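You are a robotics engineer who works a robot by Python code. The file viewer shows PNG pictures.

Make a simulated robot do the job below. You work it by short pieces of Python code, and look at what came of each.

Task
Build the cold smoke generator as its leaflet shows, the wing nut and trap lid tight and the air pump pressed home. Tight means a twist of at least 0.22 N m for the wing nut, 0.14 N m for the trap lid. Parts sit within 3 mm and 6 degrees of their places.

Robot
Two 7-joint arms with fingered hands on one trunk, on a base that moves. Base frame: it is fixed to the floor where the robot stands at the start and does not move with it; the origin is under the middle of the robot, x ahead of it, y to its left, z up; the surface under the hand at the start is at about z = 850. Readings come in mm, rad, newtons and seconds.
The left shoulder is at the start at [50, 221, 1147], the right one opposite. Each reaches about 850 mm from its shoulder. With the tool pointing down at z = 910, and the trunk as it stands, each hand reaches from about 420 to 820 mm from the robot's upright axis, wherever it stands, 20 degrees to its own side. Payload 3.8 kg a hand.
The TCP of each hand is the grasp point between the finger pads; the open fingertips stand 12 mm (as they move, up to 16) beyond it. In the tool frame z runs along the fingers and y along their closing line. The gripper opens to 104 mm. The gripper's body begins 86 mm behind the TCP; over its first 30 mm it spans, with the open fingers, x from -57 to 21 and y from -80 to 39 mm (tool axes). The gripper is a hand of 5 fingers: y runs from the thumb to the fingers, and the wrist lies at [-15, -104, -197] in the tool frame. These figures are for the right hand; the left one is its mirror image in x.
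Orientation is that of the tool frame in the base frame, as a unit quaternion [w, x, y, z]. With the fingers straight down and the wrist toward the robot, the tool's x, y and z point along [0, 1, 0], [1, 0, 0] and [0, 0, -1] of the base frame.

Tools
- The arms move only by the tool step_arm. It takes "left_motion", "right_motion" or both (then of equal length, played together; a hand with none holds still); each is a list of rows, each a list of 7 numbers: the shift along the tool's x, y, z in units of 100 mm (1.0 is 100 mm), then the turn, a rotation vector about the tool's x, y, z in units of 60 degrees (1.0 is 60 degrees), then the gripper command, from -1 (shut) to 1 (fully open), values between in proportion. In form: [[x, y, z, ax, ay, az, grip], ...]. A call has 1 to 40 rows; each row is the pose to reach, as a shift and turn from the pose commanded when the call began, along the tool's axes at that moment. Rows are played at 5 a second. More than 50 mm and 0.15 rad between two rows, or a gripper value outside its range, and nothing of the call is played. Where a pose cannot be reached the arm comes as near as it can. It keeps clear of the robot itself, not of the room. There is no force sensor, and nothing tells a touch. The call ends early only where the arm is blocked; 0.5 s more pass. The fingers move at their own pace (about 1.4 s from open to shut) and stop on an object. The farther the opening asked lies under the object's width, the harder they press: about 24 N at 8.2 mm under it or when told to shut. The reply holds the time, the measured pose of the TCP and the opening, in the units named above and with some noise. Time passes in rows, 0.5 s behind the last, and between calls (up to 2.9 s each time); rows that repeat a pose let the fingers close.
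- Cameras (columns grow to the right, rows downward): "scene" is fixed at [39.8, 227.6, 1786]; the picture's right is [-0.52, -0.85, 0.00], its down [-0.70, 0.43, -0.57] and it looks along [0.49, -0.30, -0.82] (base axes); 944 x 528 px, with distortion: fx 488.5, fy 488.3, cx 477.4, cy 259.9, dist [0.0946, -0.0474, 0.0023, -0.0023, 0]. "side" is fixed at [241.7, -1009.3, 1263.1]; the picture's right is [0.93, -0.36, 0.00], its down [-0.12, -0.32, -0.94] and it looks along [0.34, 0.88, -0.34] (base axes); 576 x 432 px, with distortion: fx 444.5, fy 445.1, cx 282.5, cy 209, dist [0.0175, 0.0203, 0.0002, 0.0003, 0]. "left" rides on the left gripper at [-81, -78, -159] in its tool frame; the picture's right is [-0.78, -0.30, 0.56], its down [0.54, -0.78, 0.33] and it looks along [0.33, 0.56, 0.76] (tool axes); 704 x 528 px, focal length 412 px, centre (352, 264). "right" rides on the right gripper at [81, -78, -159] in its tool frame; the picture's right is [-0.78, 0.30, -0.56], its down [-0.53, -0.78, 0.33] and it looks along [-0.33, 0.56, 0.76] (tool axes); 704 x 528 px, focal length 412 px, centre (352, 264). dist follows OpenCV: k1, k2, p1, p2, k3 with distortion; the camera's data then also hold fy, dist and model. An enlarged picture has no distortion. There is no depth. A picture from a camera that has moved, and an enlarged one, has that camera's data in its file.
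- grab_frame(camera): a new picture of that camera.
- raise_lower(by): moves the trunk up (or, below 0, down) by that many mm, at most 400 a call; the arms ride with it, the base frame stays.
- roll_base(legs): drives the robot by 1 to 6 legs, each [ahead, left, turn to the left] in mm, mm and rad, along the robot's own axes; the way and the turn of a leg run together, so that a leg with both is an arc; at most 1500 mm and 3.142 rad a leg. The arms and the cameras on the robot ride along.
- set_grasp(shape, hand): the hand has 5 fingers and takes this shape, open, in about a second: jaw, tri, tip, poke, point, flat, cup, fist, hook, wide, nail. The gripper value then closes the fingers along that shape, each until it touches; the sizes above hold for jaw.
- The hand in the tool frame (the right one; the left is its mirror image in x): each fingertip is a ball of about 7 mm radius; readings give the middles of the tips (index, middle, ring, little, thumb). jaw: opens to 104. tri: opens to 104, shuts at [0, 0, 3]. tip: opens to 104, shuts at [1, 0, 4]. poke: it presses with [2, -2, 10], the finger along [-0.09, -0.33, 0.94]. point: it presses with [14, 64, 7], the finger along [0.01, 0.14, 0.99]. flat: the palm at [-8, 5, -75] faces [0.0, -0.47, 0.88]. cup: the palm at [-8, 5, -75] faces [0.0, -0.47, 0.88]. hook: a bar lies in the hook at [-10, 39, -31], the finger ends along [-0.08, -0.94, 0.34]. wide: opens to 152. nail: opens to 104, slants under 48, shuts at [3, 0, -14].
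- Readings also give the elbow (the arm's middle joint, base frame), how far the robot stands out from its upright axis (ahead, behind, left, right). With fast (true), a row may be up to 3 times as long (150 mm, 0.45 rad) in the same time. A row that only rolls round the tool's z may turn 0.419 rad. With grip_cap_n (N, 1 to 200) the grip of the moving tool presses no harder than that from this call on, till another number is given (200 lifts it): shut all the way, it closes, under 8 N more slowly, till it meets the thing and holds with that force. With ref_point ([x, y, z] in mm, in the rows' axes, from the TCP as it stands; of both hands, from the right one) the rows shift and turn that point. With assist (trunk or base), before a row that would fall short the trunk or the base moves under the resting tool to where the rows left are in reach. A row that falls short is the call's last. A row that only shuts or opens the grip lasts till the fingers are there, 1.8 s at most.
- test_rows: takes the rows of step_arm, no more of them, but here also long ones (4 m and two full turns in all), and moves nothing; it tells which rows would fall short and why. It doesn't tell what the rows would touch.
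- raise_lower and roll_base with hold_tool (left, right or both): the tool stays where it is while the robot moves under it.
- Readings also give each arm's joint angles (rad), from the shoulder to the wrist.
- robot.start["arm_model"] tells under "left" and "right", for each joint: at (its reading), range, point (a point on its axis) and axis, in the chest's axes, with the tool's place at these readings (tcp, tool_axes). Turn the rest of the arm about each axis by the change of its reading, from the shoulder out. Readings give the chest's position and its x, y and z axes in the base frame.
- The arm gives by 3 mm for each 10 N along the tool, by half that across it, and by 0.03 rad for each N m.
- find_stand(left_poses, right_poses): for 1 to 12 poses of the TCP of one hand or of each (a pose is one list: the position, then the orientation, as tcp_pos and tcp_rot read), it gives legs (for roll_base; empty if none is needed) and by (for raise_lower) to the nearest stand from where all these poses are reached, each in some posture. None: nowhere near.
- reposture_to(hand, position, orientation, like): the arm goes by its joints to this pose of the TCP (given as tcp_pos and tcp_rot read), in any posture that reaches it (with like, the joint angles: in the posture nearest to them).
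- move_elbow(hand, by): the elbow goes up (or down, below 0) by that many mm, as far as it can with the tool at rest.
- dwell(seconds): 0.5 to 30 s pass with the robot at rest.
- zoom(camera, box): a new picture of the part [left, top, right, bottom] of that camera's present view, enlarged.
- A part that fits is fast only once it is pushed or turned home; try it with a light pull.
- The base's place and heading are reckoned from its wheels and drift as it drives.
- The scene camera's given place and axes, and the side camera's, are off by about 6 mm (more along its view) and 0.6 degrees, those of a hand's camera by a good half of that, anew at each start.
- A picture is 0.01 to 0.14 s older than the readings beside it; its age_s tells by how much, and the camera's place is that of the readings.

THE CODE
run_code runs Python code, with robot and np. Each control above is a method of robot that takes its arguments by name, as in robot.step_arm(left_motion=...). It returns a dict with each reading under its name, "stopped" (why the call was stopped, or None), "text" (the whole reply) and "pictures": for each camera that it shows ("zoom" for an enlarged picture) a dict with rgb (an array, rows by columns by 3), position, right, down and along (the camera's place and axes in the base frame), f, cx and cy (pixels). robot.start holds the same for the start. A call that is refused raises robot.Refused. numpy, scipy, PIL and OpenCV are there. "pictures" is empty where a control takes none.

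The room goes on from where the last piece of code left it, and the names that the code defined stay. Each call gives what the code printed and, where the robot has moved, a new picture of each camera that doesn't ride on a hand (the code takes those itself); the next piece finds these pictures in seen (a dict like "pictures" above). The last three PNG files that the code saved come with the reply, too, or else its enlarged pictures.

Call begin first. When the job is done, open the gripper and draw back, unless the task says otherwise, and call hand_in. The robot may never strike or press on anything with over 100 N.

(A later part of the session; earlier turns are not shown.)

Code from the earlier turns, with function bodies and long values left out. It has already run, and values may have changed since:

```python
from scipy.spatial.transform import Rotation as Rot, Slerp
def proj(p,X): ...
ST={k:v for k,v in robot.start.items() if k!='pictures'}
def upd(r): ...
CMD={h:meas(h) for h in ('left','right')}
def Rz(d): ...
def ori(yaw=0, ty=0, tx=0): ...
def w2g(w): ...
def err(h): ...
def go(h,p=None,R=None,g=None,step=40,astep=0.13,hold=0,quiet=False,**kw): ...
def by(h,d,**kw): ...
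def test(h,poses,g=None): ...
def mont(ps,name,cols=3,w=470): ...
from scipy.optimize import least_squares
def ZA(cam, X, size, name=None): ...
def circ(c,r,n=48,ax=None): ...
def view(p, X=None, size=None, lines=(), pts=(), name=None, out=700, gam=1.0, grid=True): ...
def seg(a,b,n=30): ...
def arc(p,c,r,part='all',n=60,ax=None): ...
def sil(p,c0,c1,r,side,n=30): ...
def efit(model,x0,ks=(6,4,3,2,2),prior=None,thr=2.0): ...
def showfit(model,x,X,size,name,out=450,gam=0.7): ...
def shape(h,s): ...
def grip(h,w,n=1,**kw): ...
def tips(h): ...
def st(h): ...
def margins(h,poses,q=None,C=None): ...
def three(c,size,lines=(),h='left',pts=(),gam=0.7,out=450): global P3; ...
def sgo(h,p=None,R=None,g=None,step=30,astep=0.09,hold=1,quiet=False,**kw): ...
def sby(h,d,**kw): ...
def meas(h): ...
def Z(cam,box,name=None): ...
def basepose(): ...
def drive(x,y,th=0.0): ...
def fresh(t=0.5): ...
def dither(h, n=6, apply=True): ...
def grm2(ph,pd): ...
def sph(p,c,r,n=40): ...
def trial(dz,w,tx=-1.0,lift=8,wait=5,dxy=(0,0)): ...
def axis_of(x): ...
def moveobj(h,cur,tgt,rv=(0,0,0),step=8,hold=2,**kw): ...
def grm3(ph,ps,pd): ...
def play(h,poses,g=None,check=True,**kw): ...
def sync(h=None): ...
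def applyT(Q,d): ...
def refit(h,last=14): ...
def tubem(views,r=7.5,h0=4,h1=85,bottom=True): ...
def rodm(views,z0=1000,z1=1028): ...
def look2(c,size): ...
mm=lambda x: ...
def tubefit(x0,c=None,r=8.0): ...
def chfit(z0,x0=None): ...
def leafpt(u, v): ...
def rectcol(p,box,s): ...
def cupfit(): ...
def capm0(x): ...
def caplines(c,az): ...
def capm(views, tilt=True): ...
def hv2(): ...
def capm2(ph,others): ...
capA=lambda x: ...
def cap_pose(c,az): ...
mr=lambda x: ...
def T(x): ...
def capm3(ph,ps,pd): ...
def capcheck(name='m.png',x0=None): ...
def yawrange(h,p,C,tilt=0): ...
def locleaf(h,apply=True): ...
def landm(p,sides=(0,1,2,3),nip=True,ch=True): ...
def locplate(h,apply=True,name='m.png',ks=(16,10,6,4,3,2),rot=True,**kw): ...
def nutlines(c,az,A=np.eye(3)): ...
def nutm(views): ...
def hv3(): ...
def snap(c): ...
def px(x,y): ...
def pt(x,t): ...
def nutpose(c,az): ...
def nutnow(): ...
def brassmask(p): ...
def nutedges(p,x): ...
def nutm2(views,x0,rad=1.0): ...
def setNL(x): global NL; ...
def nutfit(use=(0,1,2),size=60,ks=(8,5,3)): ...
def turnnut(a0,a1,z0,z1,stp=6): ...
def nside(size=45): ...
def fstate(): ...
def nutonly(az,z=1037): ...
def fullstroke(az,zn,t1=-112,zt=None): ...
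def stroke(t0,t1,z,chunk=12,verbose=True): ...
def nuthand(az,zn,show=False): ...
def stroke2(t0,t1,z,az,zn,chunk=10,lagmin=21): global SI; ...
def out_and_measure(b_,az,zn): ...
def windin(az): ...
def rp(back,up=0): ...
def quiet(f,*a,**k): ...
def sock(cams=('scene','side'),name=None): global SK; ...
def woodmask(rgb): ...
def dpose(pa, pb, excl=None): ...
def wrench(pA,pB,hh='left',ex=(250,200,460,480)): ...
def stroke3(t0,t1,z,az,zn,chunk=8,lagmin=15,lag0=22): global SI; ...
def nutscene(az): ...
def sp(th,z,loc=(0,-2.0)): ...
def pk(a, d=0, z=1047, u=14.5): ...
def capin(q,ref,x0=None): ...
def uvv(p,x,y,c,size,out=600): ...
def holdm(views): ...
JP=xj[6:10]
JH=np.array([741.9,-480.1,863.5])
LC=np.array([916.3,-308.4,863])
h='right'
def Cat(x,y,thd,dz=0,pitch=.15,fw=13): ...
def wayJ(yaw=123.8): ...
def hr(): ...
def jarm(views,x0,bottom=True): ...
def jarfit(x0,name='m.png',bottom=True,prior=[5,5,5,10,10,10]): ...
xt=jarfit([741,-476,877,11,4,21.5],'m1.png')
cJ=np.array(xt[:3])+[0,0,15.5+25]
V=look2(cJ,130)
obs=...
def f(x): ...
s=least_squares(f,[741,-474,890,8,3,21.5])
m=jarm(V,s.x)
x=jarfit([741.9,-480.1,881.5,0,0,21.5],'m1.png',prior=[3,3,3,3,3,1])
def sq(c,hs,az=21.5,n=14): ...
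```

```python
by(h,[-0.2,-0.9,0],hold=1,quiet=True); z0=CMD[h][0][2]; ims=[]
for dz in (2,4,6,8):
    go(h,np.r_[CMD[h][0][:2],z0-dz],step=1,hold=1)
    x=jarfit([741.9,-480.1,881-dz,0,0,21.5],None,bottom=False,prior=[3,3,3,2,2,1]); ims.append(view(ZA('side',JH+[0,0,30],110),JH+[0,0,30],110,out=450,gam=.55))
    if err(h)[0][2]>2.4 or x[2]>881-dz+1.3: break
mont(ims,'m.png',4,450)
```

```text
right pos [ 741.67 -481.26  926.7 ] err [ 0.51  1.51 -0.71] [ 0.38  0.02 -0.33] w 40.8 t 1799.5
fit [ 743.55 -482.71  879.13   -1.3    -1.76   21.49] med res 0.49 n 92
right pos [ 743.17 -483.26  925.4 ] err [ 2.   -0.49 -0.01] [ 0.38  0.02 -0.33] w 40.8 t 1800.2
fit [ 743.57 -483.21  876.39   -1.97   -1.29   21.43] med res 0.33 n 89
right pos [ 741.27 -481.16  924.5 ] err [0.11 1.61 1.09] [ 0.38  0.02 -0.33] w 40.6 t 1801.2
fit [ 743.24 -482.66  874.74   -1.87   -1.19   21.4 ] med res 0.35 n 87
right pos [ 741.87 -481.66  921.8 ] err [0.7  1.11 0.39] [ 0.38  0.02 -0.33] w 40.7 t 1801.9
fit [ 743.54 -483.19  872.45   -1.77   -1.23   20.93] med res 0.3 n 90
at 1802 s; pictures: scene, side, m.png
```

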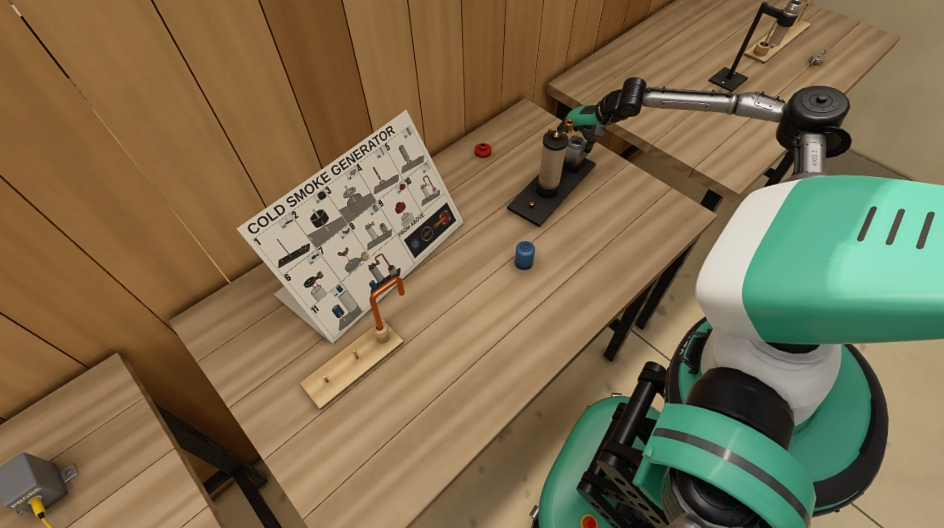

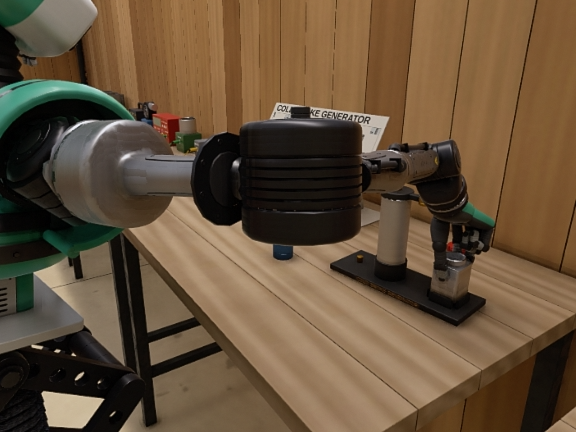

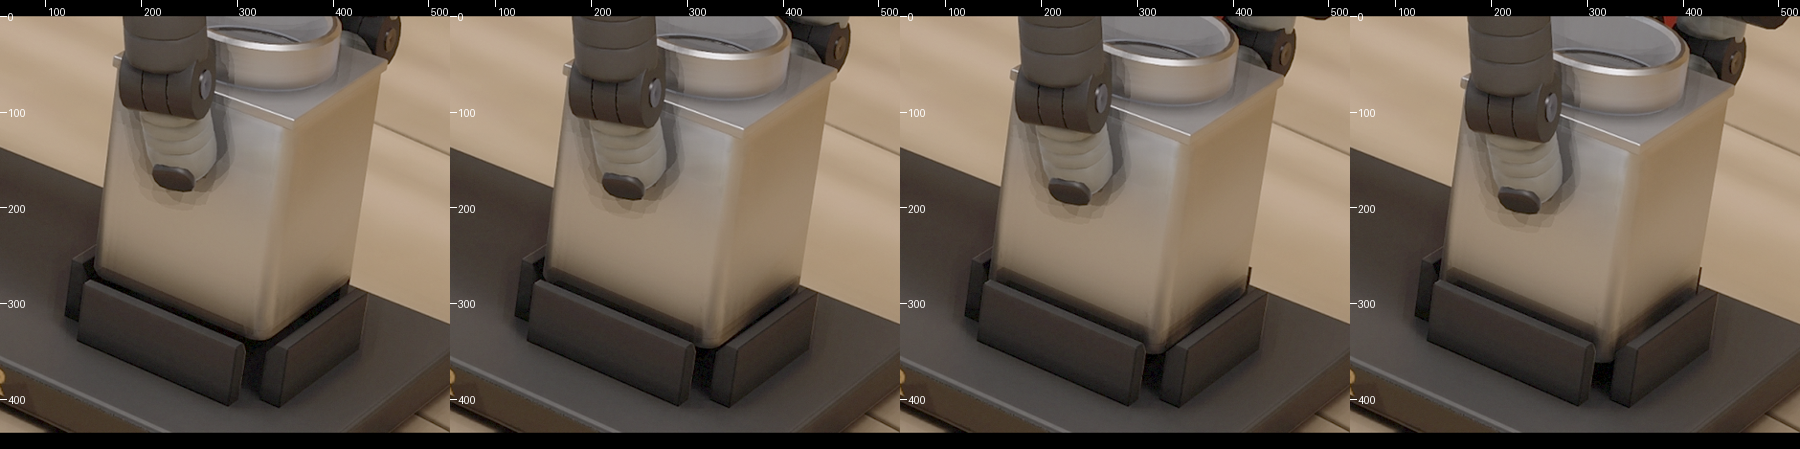

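```python
for dz in (12,16,18.5,20):
    go(h,np.r_[CMD[h][0][:2],z0-dz],step=1.5,hold=1)
    if err(h)[0][2]>2.6: break
x=jarfit([741.9,-480.1,863.5,0,0,21.5],None,bottom=False,prior=[3,3,3,1,1,1])
by(h,[0,0,1.5],quiet=True); grip(h,66,2)
sgo(h,CMD[h][0]+[8,-22,70],ori(21.5),step=15); sgo(h,[640,-640,1080],ori(21.5),step=30)
x=jarfit([741.9,-480.1,863.5,0,0,21.5],'m.png',bottom=False,prior=[3,3,3,1,1,1]); print(ST['right_elbow'])
print('shoulder top centre',np.array(x[:3])+axis_of(x)*JP[1])
```

```text
right pos [ 742.37 -481.36  917.5 ] err [1.2  1.41 0.09] [ 0.38  0.02 -0.33] w 40.7 t 1802.9
right pos [ 741.47 -481.76  913.6 ] err [0.3  1.01 0.19] [ 0.38  0.02 -0.33] w 40.7 t 1803.8
right pos [ 740.57 -481.85  911.5 ] err [-0.6   0.91  0.59] [ 0.47 -0.04 -0.23] w 40.8 t 1804.5
right pos [ 740.67 -481.65  911.  ] err [-0.5   1.11  1.59] [ 0.32 -0.07 -0.33] w 40.8 t 1805.4
fit [ 742.54 -482.84  863.28   -2.16   -0.52   21.47] med res 0.36 n 91
right w 65.8 [[8.8, 39.8, 3.9], [-7.7, 39.3, 3.3], [-24.9, -6.7, -55.7], [-35.9, -8.4, -61.9], [-0.3, -41.1, 2.9]]
right pos [ 749.62 -504.18  982.  ] err [0.45 0.59 1.09] [-0.22 -0.12  0.12] w 65.7 t 1809.7
right pos [ 640.69 -638.21 1081.3 ] err [0.69 1.79 1.3 ] [ 0.12 -0.22 -0.04] w 65.7 t 1812.2
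fit [ 737.91 -481.71  863.12   -1.09    2.81   21.5 ] med res 0.41 n 93
[297.3, -735.9, 1073.4]
shoulder top centre [ 740.85 -480.57  922.89]
at 1812 s; pictures: scene, side, m.png
```

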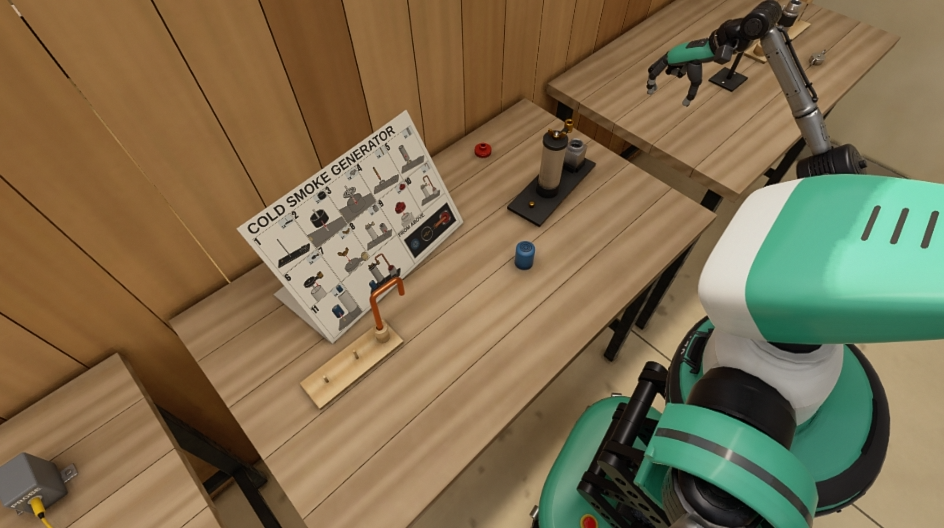

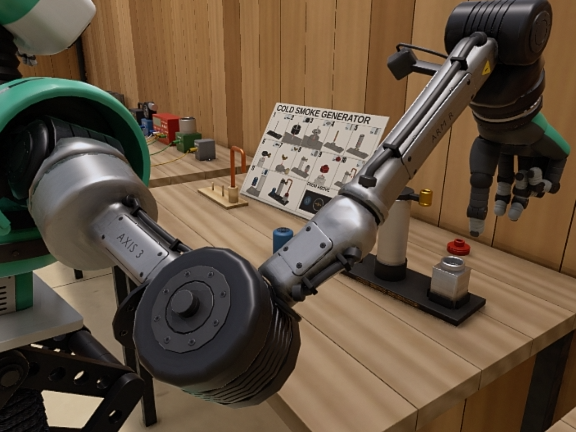

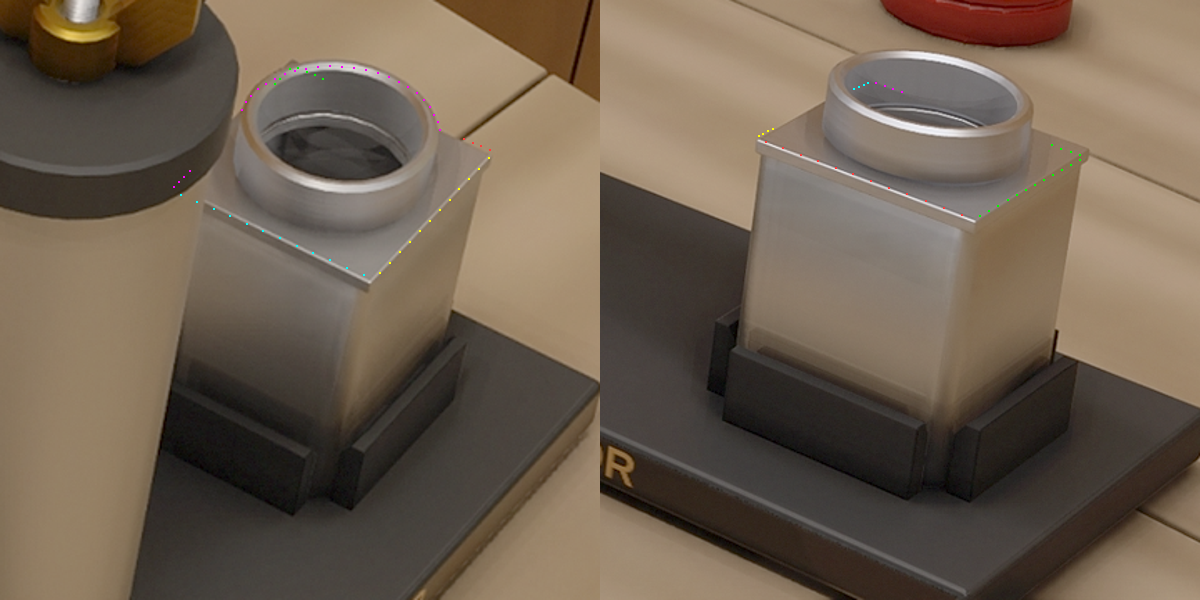

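```python
V=look2([741.9,-480.1,930],80)
def neckm(x):
    c=np.array(x[:3]); return [(p,P) for p in V for P in (arc(p,c-[0,0,.8],x[3],(110,250),n=24),sil(p,c-[0,0,2],c-[0,0,9],x[3],-1,8))]+[(V[1],sil(V[1],c-[0,0,2],c-[0,0,9],x[3],1,8))]
xk=efit(neckm,[741.3,-480.3,935,19.3],ks=(5,3,2,2)); i1=showfit(neckm,xk,[741.9,-480.1,930],70,None,out=450)
VL=look2(LC,80)
def lidm(views,shape=None):
    def m(x):
        A=Rot.from_rotvec(np.radians([x[3],x[4],0])).as_matrix(); c=np.array(x[:3]); r,hh,rs,hs,rb=(x[5:10] if len(x)>5 else LP_); a=A[:,2]; o=[]
        for p in views:
            o+=[(p,arc(p,c+a*.3,r-.2,(-70,70),ax=A,n=24)),(p,sil(p,c+a*2,c+a*(hh-1),r,1,6)),(p,sil(p,c+a*2,c+a*(hh-1),r,-1,6)),(p,arc(p,c+a*(hh-.5),r,(100,135),ax=A,n=8)),(p,arc(p,c+a*(hh-.5),r,(225,260),ax=A,n=8)),
                (p,arc(p,c+a*(hs-.5),rs,(130,230),ax=A,n=12)),(p,arc(p,c+a*(hs-1),rb,'all',ax=A,n=20))]
        return o
    return m
m=lidm(VL); xl=efit(m,[916.3,-308.4,850,0,0,23.5,14,11,26,6.6],ks=(8,5,3,2,2),prior=[5,5,1,.01,.01,3,3,3,3,3]); LP_=xl[5:]
mont(i1+showfit(m,xl,LC,70,None,out=450),'m.png',4,450)
for (x_,y_,t_) in ((137,-407,0),(137,-407,-8),(130,-380,-10),(125,-350,-12),(150,-430,-8)):
    print(x_,y_,t_,[margins('left',[(np.array([800,-230,1000.]),ori(yw)),(np.array([916,-308,920.]),ori(yw)),(np.array([916,-308,862.]),ori(yw))],q=np.array([1.3,0.5,-1.2,1.4,0.9,-1.5,0.9]),C=Cat(x_,y_,t_)) for yw in (0,-15,-30)])
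```

```text
fit [ 741.61 -480.22  935.29   18.98] med res 0.24 n 69
fit [ 916.32 -308.12  849.05   -0.     -0.     23.27   14.7    10.3    27.46    6.47] med res 0.45 n 178
137 -407 0 [[(0, 0.69), (8, 0.16), (12, 0.16)], [(0, 0.77), (11, 0.16), (15, 0.16)], [(0, 0.73), (20, 0.16), (24, 0.16)]]
137 -407 -8 [[(0, 0.63), (0, 0.69), (0, 0.64)], [(0, 0.73), (0, 0.65), (0, 0.59)], [(0, 0.72), (0, 0.46), (0, 0.35)]]
130 -380 -10 [[(0, 0.67), (0, 0.64), (0, 0.58)], [(0, 0.7), (0, 0.61), (0, 0.54)], [(0, 0.77), (0, 0.42), (0, 0.27)]]
125 -350 -12 [[(0, 0.6), (0, 0.59), (0, 0.51)], [(0, 0.69), (0, 0.57), (0, 0.49)], [(0, 0.74), (0, 0.38), (1, 0.2)]]
150 -430 -8 [[(0, 0.65), (0, 0.86), (0, 0.82)], [(0, 0.7), (0, 0.82), (0, 0.77)], [(0, 0.72), (0, 0.69), (0, 0.63)]]
at 1812 s; pictures: m.png
```

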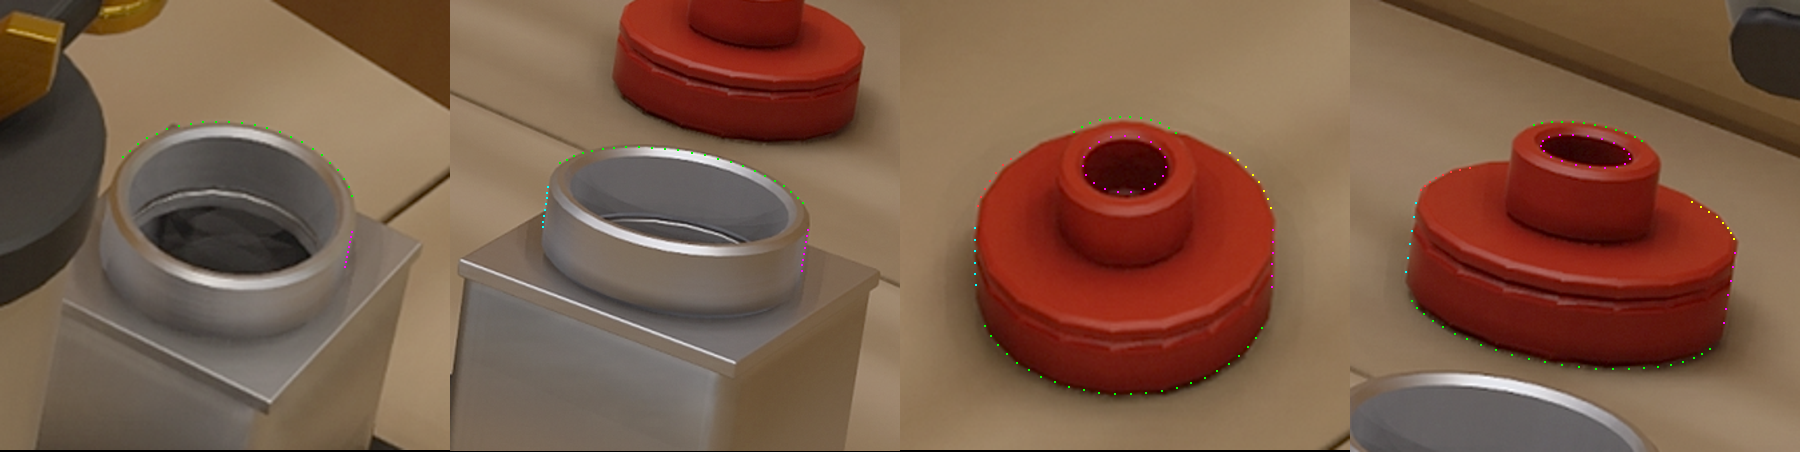

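```python
NK=np.array([741.6,-480.2,935.3]); LID0=np.array([916.3,-308.2,850])
sgo('right',[590,-470,1270],ori(45),step=35); print(ST['right_elbow'])
bx,by0,bt=basepose(); drive(bx,by0,np.radians(-8)); print(meas('left')[0],meas('right')[0])
drive(137,-407,basepose()[2])
h='left'; shape(h,'tri')
sgo(h,[640,-200,1150],ori(-15),step=35,g=w2g(52)); print(ST['left_elbow'],ST['left_joint angles'])
ims=locplate(h,apply=False)
```

```text
right pos [ 589.1  -469.29 1270.8 ] err [-0.9   0.71  0.8 ] [ 0.11 -0.04 -0.06] w 65.7 t 1815.5
[350.2, -695.2, 1232.1]
base [  44.04 -287.76   -0.13] None []
[ 399.59  306.18 1229.8 ] [ 406.36 -733.64 1270.9 ]
base [ 137.66 -402.29   -0.13] None []
left pos [ 642.55 -201.71 1149.8 ] err [ 2.55 -1.71 -0.2 ] [ 0.16 -0.02  0.07] w 52.6 t 1824.6
[395.8, 36.2, 1133.1] [1.569, 1.14, -0.7, 1.995, 1.391, -1.754, 0.599]
fit [ 0.12 -0.69 -0.53] med res 0.46 n 135
at 1825 s; pictures: scene, side, m.png
```

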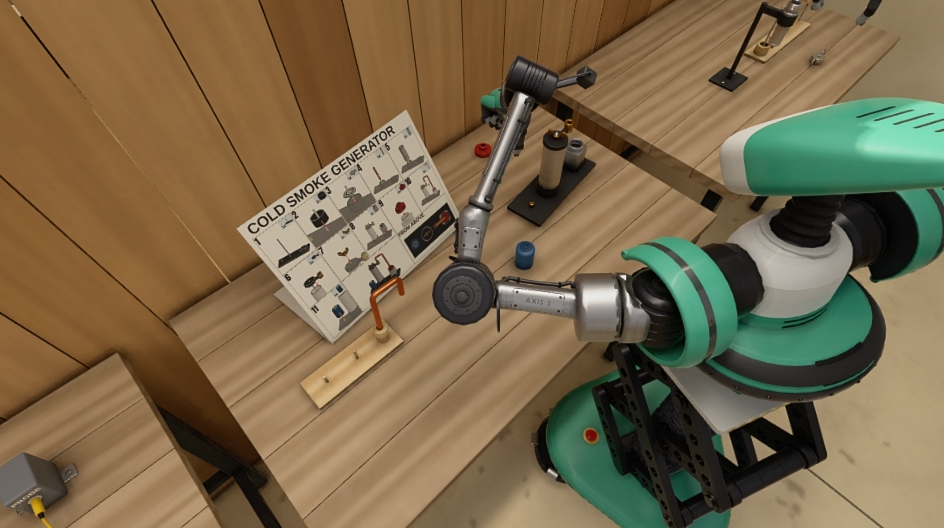

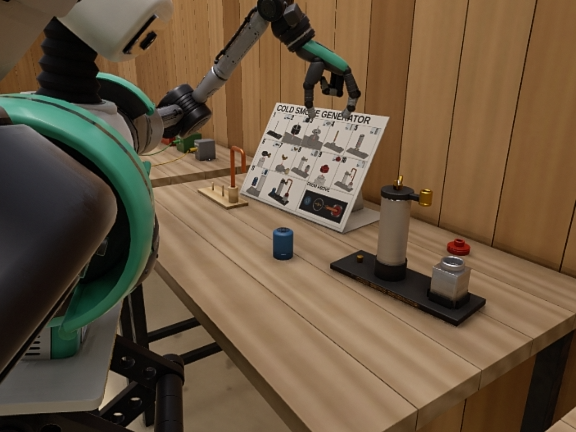

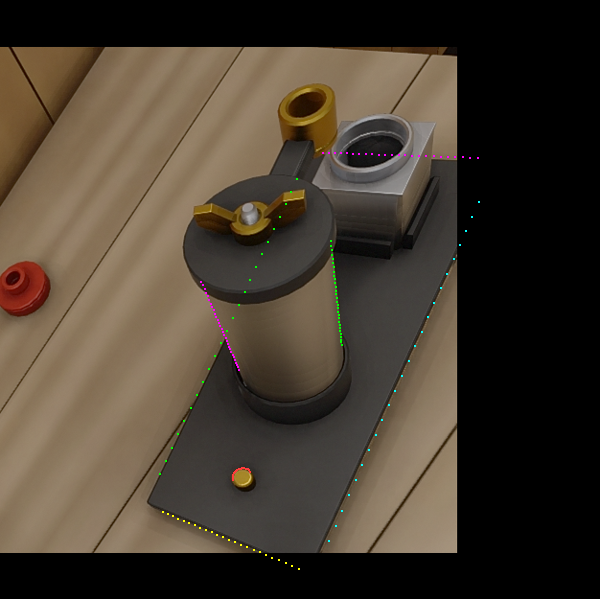

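```python
sync(h); RL=ori(-12)
print(test(h,[(np.array([800,-230,1030.]),RL),(np.array([900,-295,940.]),RL),(LID0+[0,0,60],RL),(LID0+[0,0,25],RL)]))
sgo(h,[800,-230,1040],RL,step=30); print(ST['left_elbow'])
sgo(h,LID0+[0,0,70],RL,step=22); print(ST['left_elbow'],ST['left_joint angles'])
tp=tips(h)
mont(three(LID0+[0,0,40],120,lines=[circ(t,7.3) for t in tp[[0,1,4]]]+[circ(LID0+[0,0,26.3],10.5)],h=h,out=600),'m.png',3,600)
```

```text
every row is in reach
left fingertips at the last pose, as now bent (base frame): [[946.0, -326.0, 870.0], [950.0, -308.0, 870.0], [914.0, -284.0, 929.0], [915.0, -273.0, 936.0], [882.0, -303.0, 871.0]]
left pos [ 798.08 -232.09 1039.7 ] err [-1.92 -2.09 -0.3 ] [-0.05  0.25 -0.32] w 52.6 t 1827.7
[458.5, -21.7, 1097.1]
left pos [ 913.8  -308.08  919.3 ] err [-2.5   0.12 -0.7 ] [ 0.03  0.32 -0.32] w 52.6 t 1831.0
[512.9, -158.8, 1081.4] [1.485, 0.349, -1.002, 0.761, 0.906, -1.1, 0.255]
at 1831 s; pictures: scene, side, m.png
```

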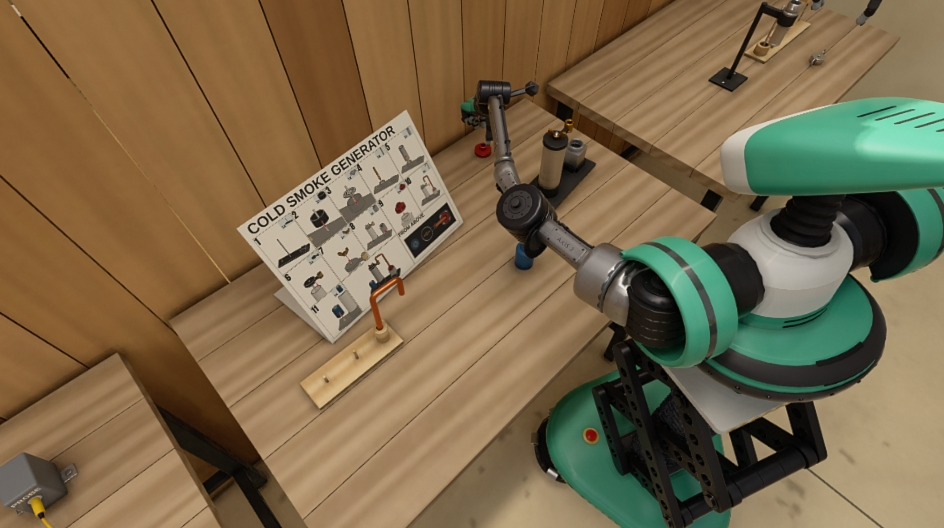

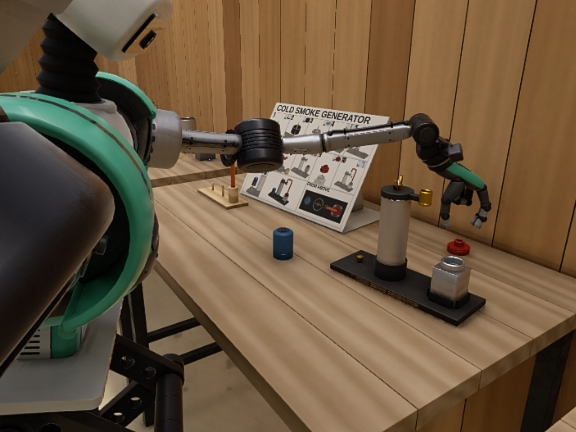

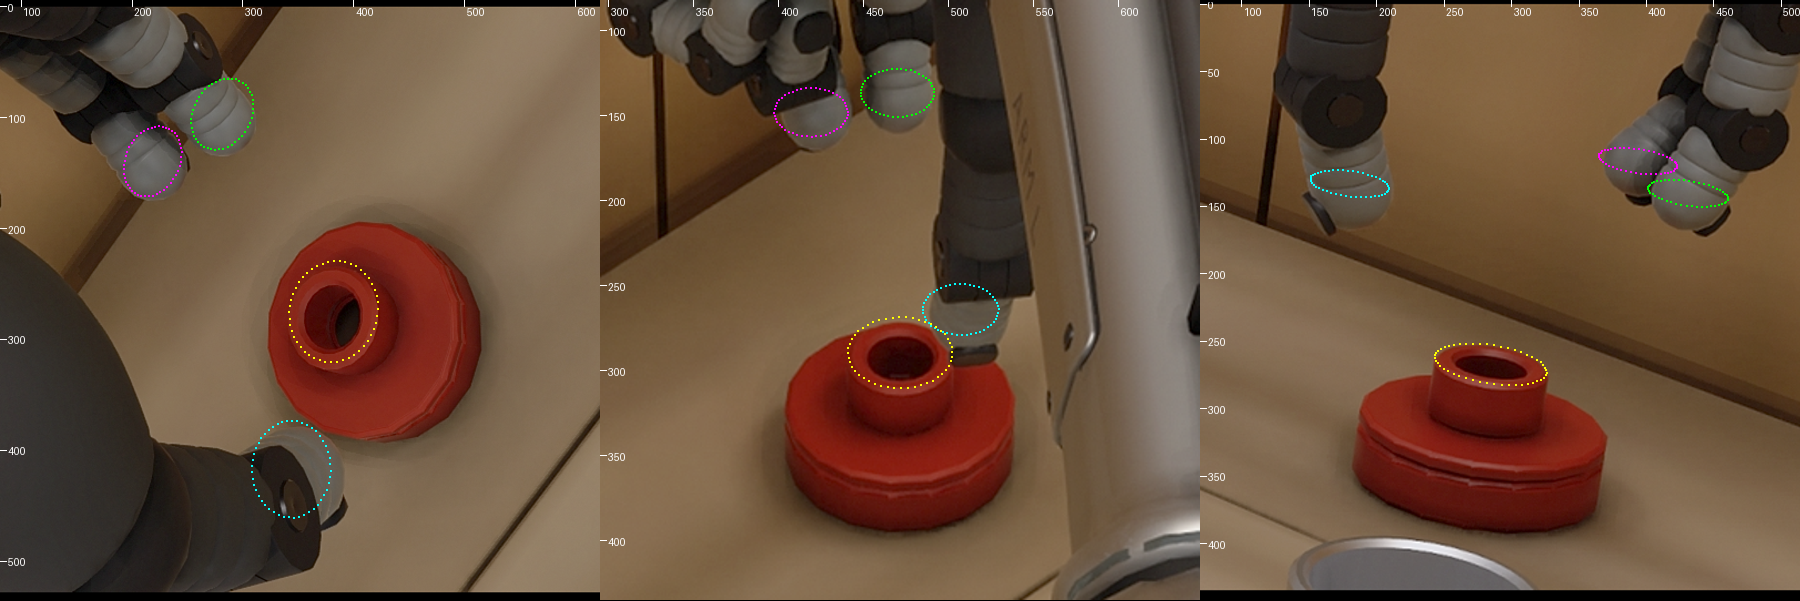

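```python
refit(h,last=3)
sgo(h,LID0+[0.6,0,40],RL,step=12,g=w2g(38)); 
go(h,LID0+[0.6,0,26.8],RL,step=4,hold=1); print(tips(h)[[0,1,4]])
grip(h,14,3); fresh(.5); print(ST['left_fingertips'])
def hl(): return Z('left',[280,280,460,415])
a=hl(); sby(h,[0,0,8],step=3); b=hl(); fresh(3); c=hl()
q=ZA('side',LID0+[0,0,25],80)
mont([a,b,c,view(q,LID0+[0,0,25],80,out=450,gam=.7)],'m.png',4,450)
```

```text
refit left 2 [-2.44 -0.35 -0.68  0.03  0.24 -0.23]
left pos [ 916.69 -309.28  890.7 ] err [-0.21 -1.08  0.7 ] [-0.09 -0.07  0.25] w 37.2 t 1832.1
left pos [ 917.89 -309.89  877.6 ] err [ 0.99 -1.69  0.8 ] [-0.09 -0.07  0.25] w 36.6 t 1833.3
[[ 942.01 -323.59  873.85]
 [ 945.26 -306.49  873.23]
 [ 891.37 -303.86  874.86]]
left w 19.6 [[-7.5, 16.3, 3.5], [8.0, 15.6, 2.6], [25.3, -6.3, -60.4], [37.1, -6.9, -66.3], [-0.1, -14.2, 1.7]]
[[-9.7, 15.4, 3.6], [8.9, 15.2, 2.9], [25.1, -5.6, -62.4], [37.0, -6.6, -67.5], [0.5, -12.6, 2.0]]
left pos [ 917.79 -310.09  885.  ] err [ 0.89 -1.89  0.2 ] [-0.09 -0.07  0.25] w 16.1 t 1836.9
at 1840 s; pictures: scene, side, m.png
```

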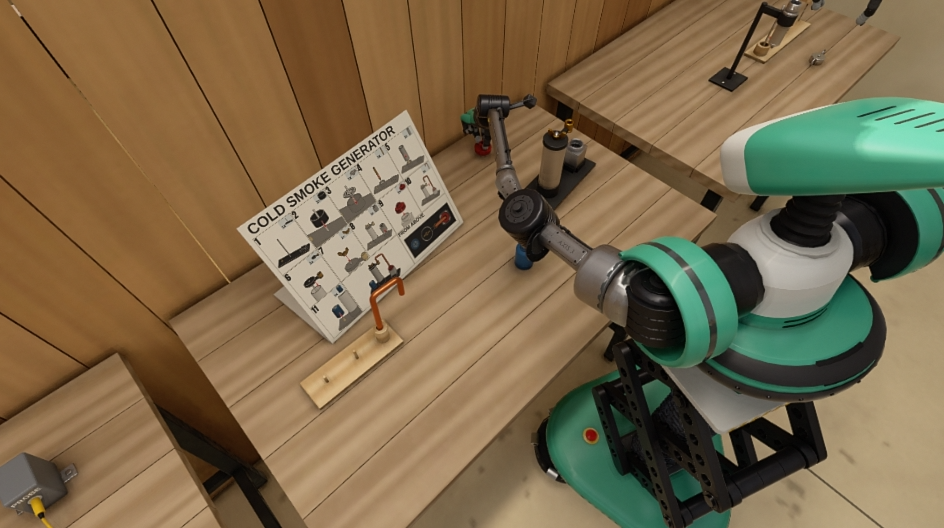

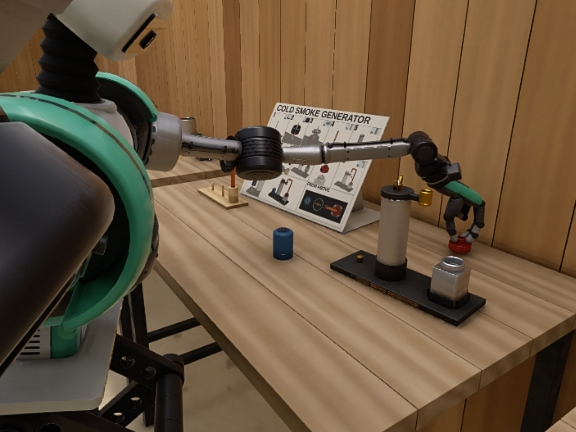

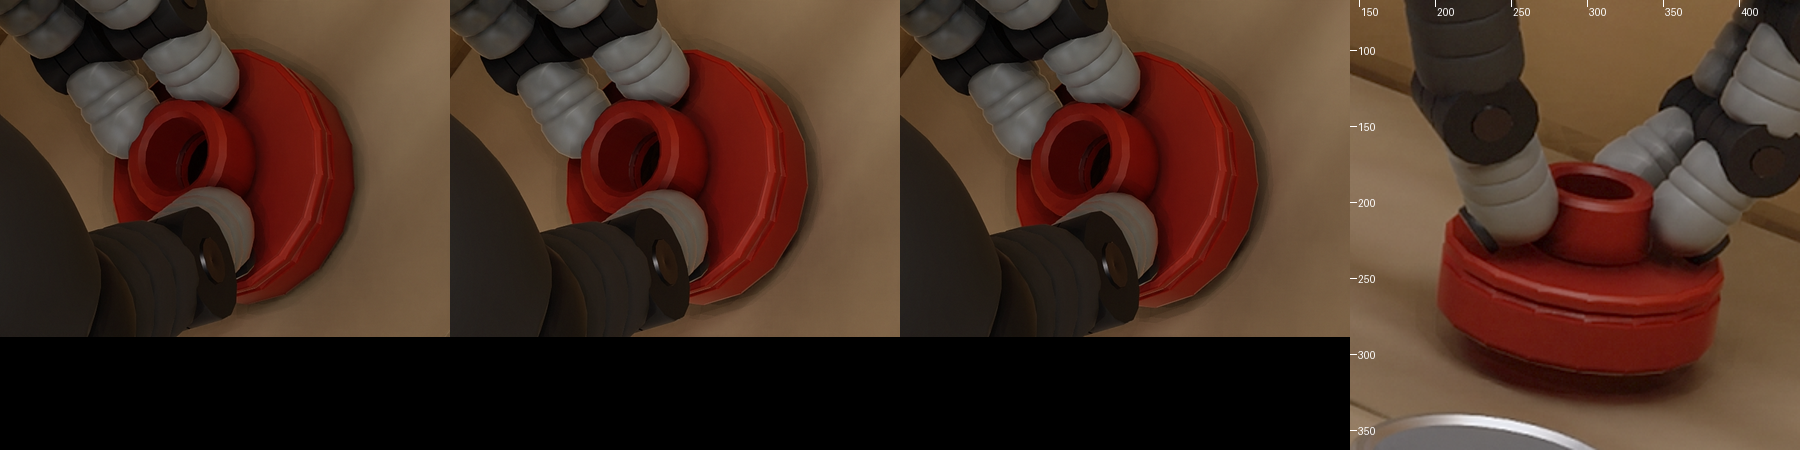

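```python
LS=np.array([575,-440,850.])
way=[(np.array([916,-305,950.]),RL),(np.array([840,-225,955.]),RL),(np.array([700,-200,955.]),RL),(np.array([600,-290,955.]),ori(-25)),(LS+[0,0,100],ori(-40)),(LS+[0,0,28],ori(-40))]
print(test(h,way))
for p,R in way[:-1]:
    assert sgo(h,p,R,step=25,quiet=True); print(ST['left_elbow'],ST['left_gripper_width'])
sgo(h,LS+[0,0,34],step=14)
m=lidm(look2(LS+[0,0,20],80)); x=efit(m,[*LS[:2],856,0,0],ks=(10,6,4,3,2),prior=[5,5,5,5,5]); showfit(m,x,LS+[0,0,20],80,'m.png',out=500)
qr=np.array([0.188,2.009,0.651,1.667,2.121,-1.485,0.065])
for (x_,y_,t_) in ((137,-402,-7.6),(137,-402,10),(100,-360,15),(48,-291,25),(90,-380,20)):
    print(x_,y_,t_,margins('right',[(LS+[0,0,100],ori(30)),(LS+[0,0,12],ori(30))]+[(NK+[0,0,6],ori(yw)) for yw in (30,50,70,90,50,10,-10,-30)],q=qr,C=Cat(x_,y_,t_)))
```

```text
every row is in reach
left fingertips at the last pose, as now bent (base frame): [[583.0, -460.0, 873.0], [594.0, -445.0, 873.0], [590.0, -421.0, 942.0], [597.0, -412.0, 948.0], [566.0, -435.0, 875.0]]
[511.6, -156.5, 1095.3] 15.2
[461.9, -36.1, 1069.1] 15.8
[367.1, 56.9, 1087.2] 15.8
[370.1, 54.8, 1082.6] 15.8
[464.4, -53.9, 1038.5] 15.8
left pos [ 575.47 -440.15  882.5 ] err [ 0.47 -0.15 -1.5 ] [-0.42 -0.19  0.17] w 15.8 t 1852.5
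fit [ 575.42 -440.89  855.04    4.37    2.02] med res 0.62 n 108
137 -402 -7.6 [(0, 0.01), (4, 0.0), (34, 0.0), (38, 0.0), (54, 0.0), (77, 0.0), (38, 0.0), (43, 0.0), (62, 0.0), (88, 0.0)]
137 -402 10 [(0, 0.13), (0, 0.16), (0, 0.25), (0, 0.27), (0, 0.18), (0, 0.07), (0, 0.27), (0, 0.2), (0, 0.12), (0, 0.03)]
100 -360 15 [(0, 0.14), (0, 0.18), (0, 0.39), (0, 0.36), (0, 0.22), (0, 0.09), (0, 0.36), (0, 0.35), (0, 0.28), (0, 0.18)]
48 -291 25 [(0, 0.2), (0, 0.24), (0, 0.92), (0, 0.86), (0, 0.68), (0, 0.46), (0, 0.87), (0, 0.82), (0, 0.73), (0, 0.52)]
90 -380 20 [(0, 0.13), (0, 0.16), (0, 0.45), (0, 0.44), (0, 0.3), (0, 0.15), (0, 0.44), (0, 0.41), (0, 0.33), (0, 0.23)]
at 1853 s; pictures: scene, side, m.png
```

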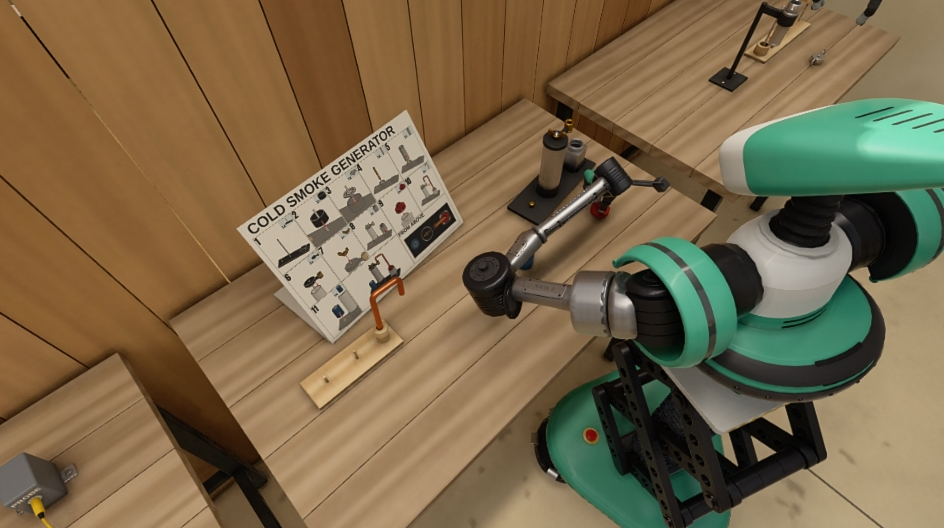

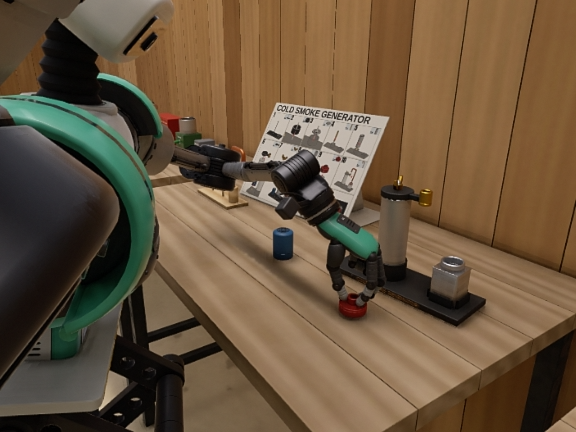

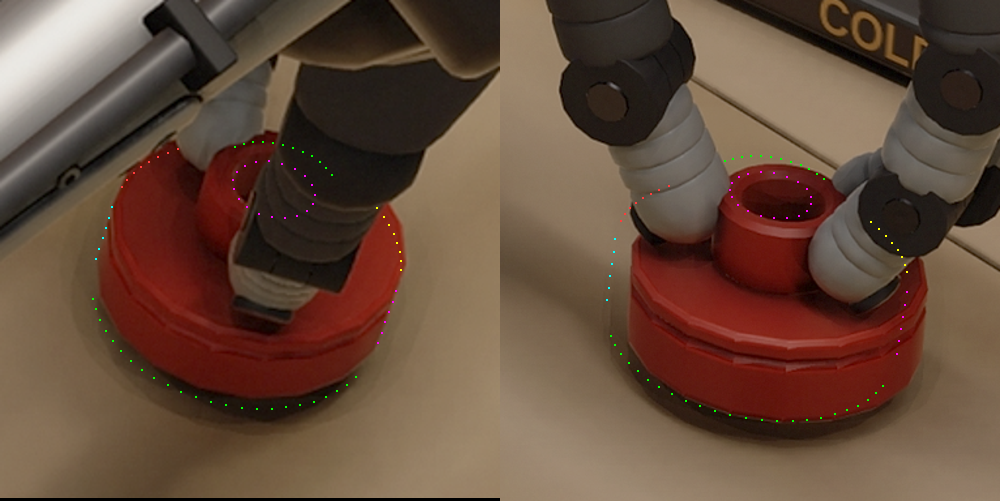

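```python
by(h,[0,0,-6],step=2,hold=1); grip(h,36,2); sby(h,[0,0,60],step=15,quiet=True)
r=upd(robot.move_elbow(hand='left',by=120)); print(ST['left_elbow'])
sgo(h,[560,-300,1120],ori(-30),step=35,quiet=True); print(ST['left_elbow'])
sgo(h,[470,190,1250],ori(10),step=40,quiet=True); print(ST['left_elbow'])
drive(48,-291,basepose()[2]); bx,by0,bt=basepose(); drive(bx,by0,np.radians(25))
h='right'; print(meas(h)[0],ST['right_elbow'],meas('left')[0])
sgo(h,[600,-560,1150],ori(45),step=35); ims=locplate(h,apply=True); sync(h); print(ST['right_elbow'])
VL=look2(LS+[0,0,14],80); m=lidm(VL); xl2=efit(m,[577,-440,849.5,0,0],ks=(14,10,6,4,3,2),prior=[8,8,2,.01,.01]); mont(ims+showfit(m,xl2,LS+[0,0,14],80,None,out=600),'m.png',3,600)
```

```text
left pos [ 575.57 -440.85  877.4 ] err [ 0.57 -0.85 -0.6 ] [-0.52 -0.24  0.17] w 15.8 t 1853.4
left w 35.6 [[-9.5, 25.1, 3.9], [9.1, 25.5, 4.2], [25.4, -6.2, -56.1], [37.4, -7.3, -63.2], [0.2, -26.3, 2.8]]
[469.1, -37.7, 1162.7]
[372.0, 52.0, 1192.8]
[223.9, 97.5, 1159.5]
base [  54.42 -295.48   -0.13] None []
base [  54.61 -299.08    0.43] None []
[ 595.98 -478.3  1270.5 ] [356.2, -708.2, 1231.1] [  10.87  381.93 1247.3 ]
right pos [ 599.38 -560.81 1149.8 ] err [-0.62 -0.81 -0.2 ] [ 0.    0.   -0.06] w 65.7 t 1871.6
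fit [-0.81  0.65 -0.24] med res 0.27 n 167
[322.9, -739.4, 1117.2]
fit [ 577.73 -445.02  849.12    0.     -0.  ] med res 0.45 n 171
at 1872 s; pictures: scene, side, m.png
```

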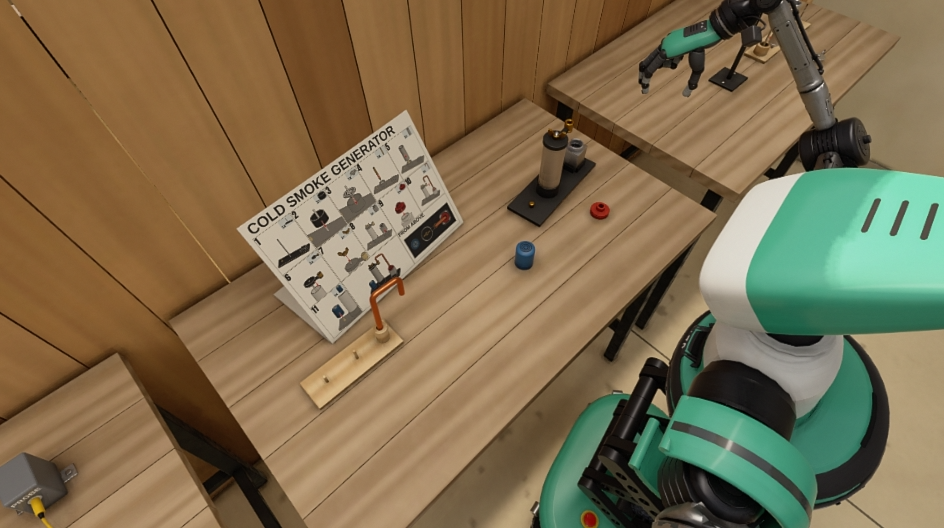

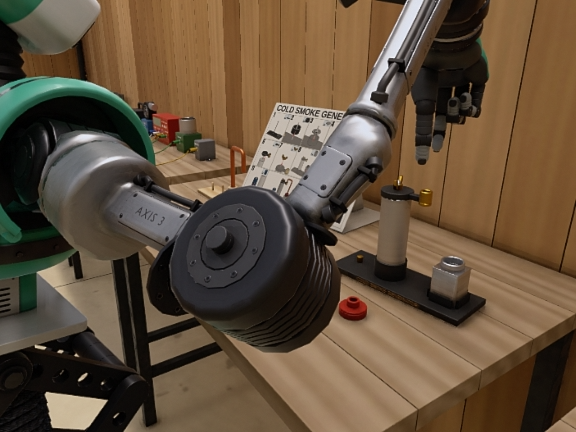

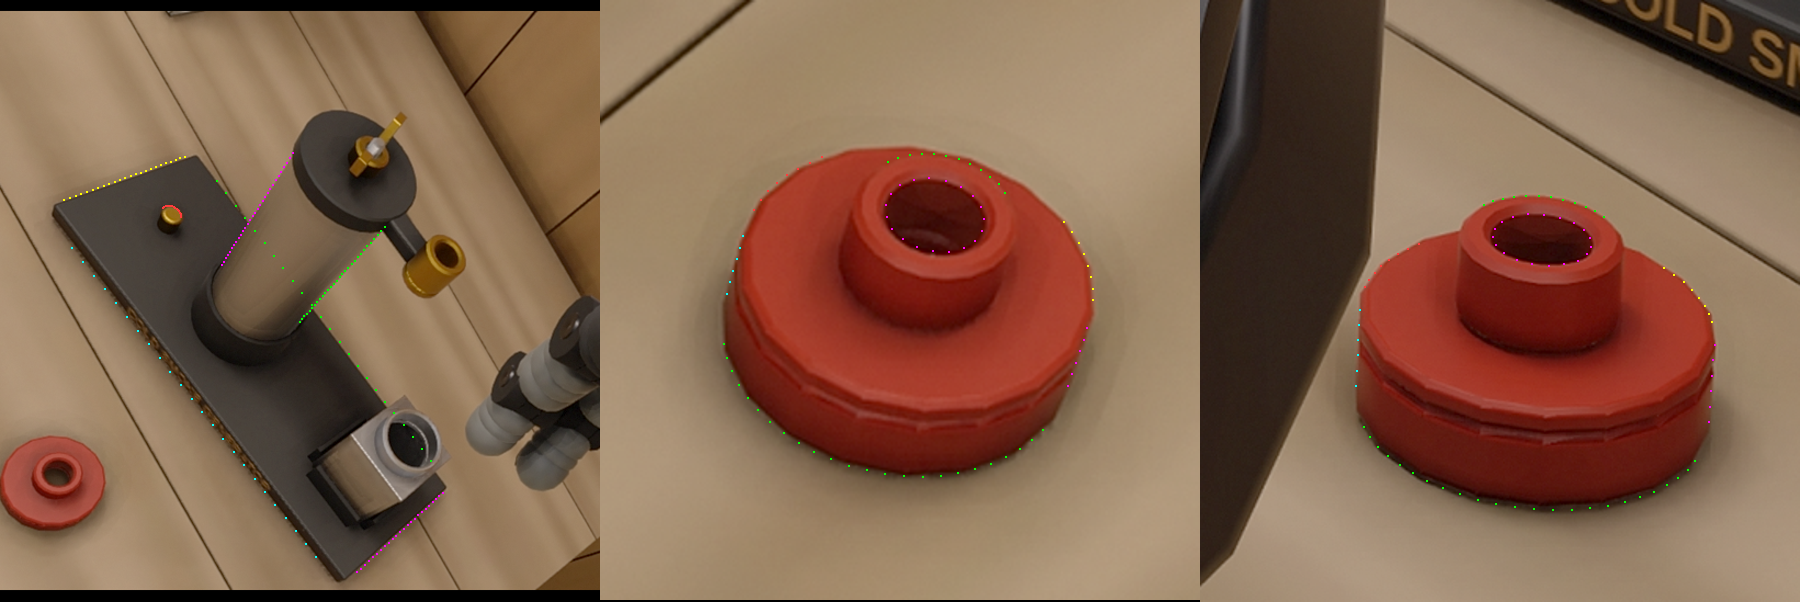

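```python
LS=np.array([577.7,-445.0,850]); RLr=ori(50)
r=upd(robot.move_elbow(hand='right',by=120))
sgo(h,LS+[0,0,130],RLr,step=30,g=w2g(38)); sgo(h,LS+[0,0,50],RLr,step=18); refit(h,last=3); print(ST['right_elbow'])
go(h,LS+[0,0,45],RLr,hold=1)
tp=tips(h)
mont(three(LS+[0,0,30],100,lines=[circ(t,7.3) for t in tp[[0,1,4]]]+[circ(LS+[0,0,26.3],10.5)],h=h,out=600),'m.png',3,600)
```

```text
right pos [ 576.75 -443.2   980.5 ] err [-0.95  1.8   0.5 ] [0.04 0.11 0.21] w 37.8 t 1876.3
right pos [ 576.53 -445.3   899.4 ] err [-1.17 -0.3  -0.6 ] [0.19 0.18 0.21] w 37.8 t 1878.1
refit right 2 [-1.08  0.34 -0.15  0.08  0.12  0.18]
[279.2, -754.5, 1100.3]
right pos [ 578.43 -445.21  895.5 ] err [ 0.73 -0.21  0.5 ] [0.19 0.18 0.21] w 37.8 t 1878.6
at 1879 s; pictures: scene, side, m.png
```

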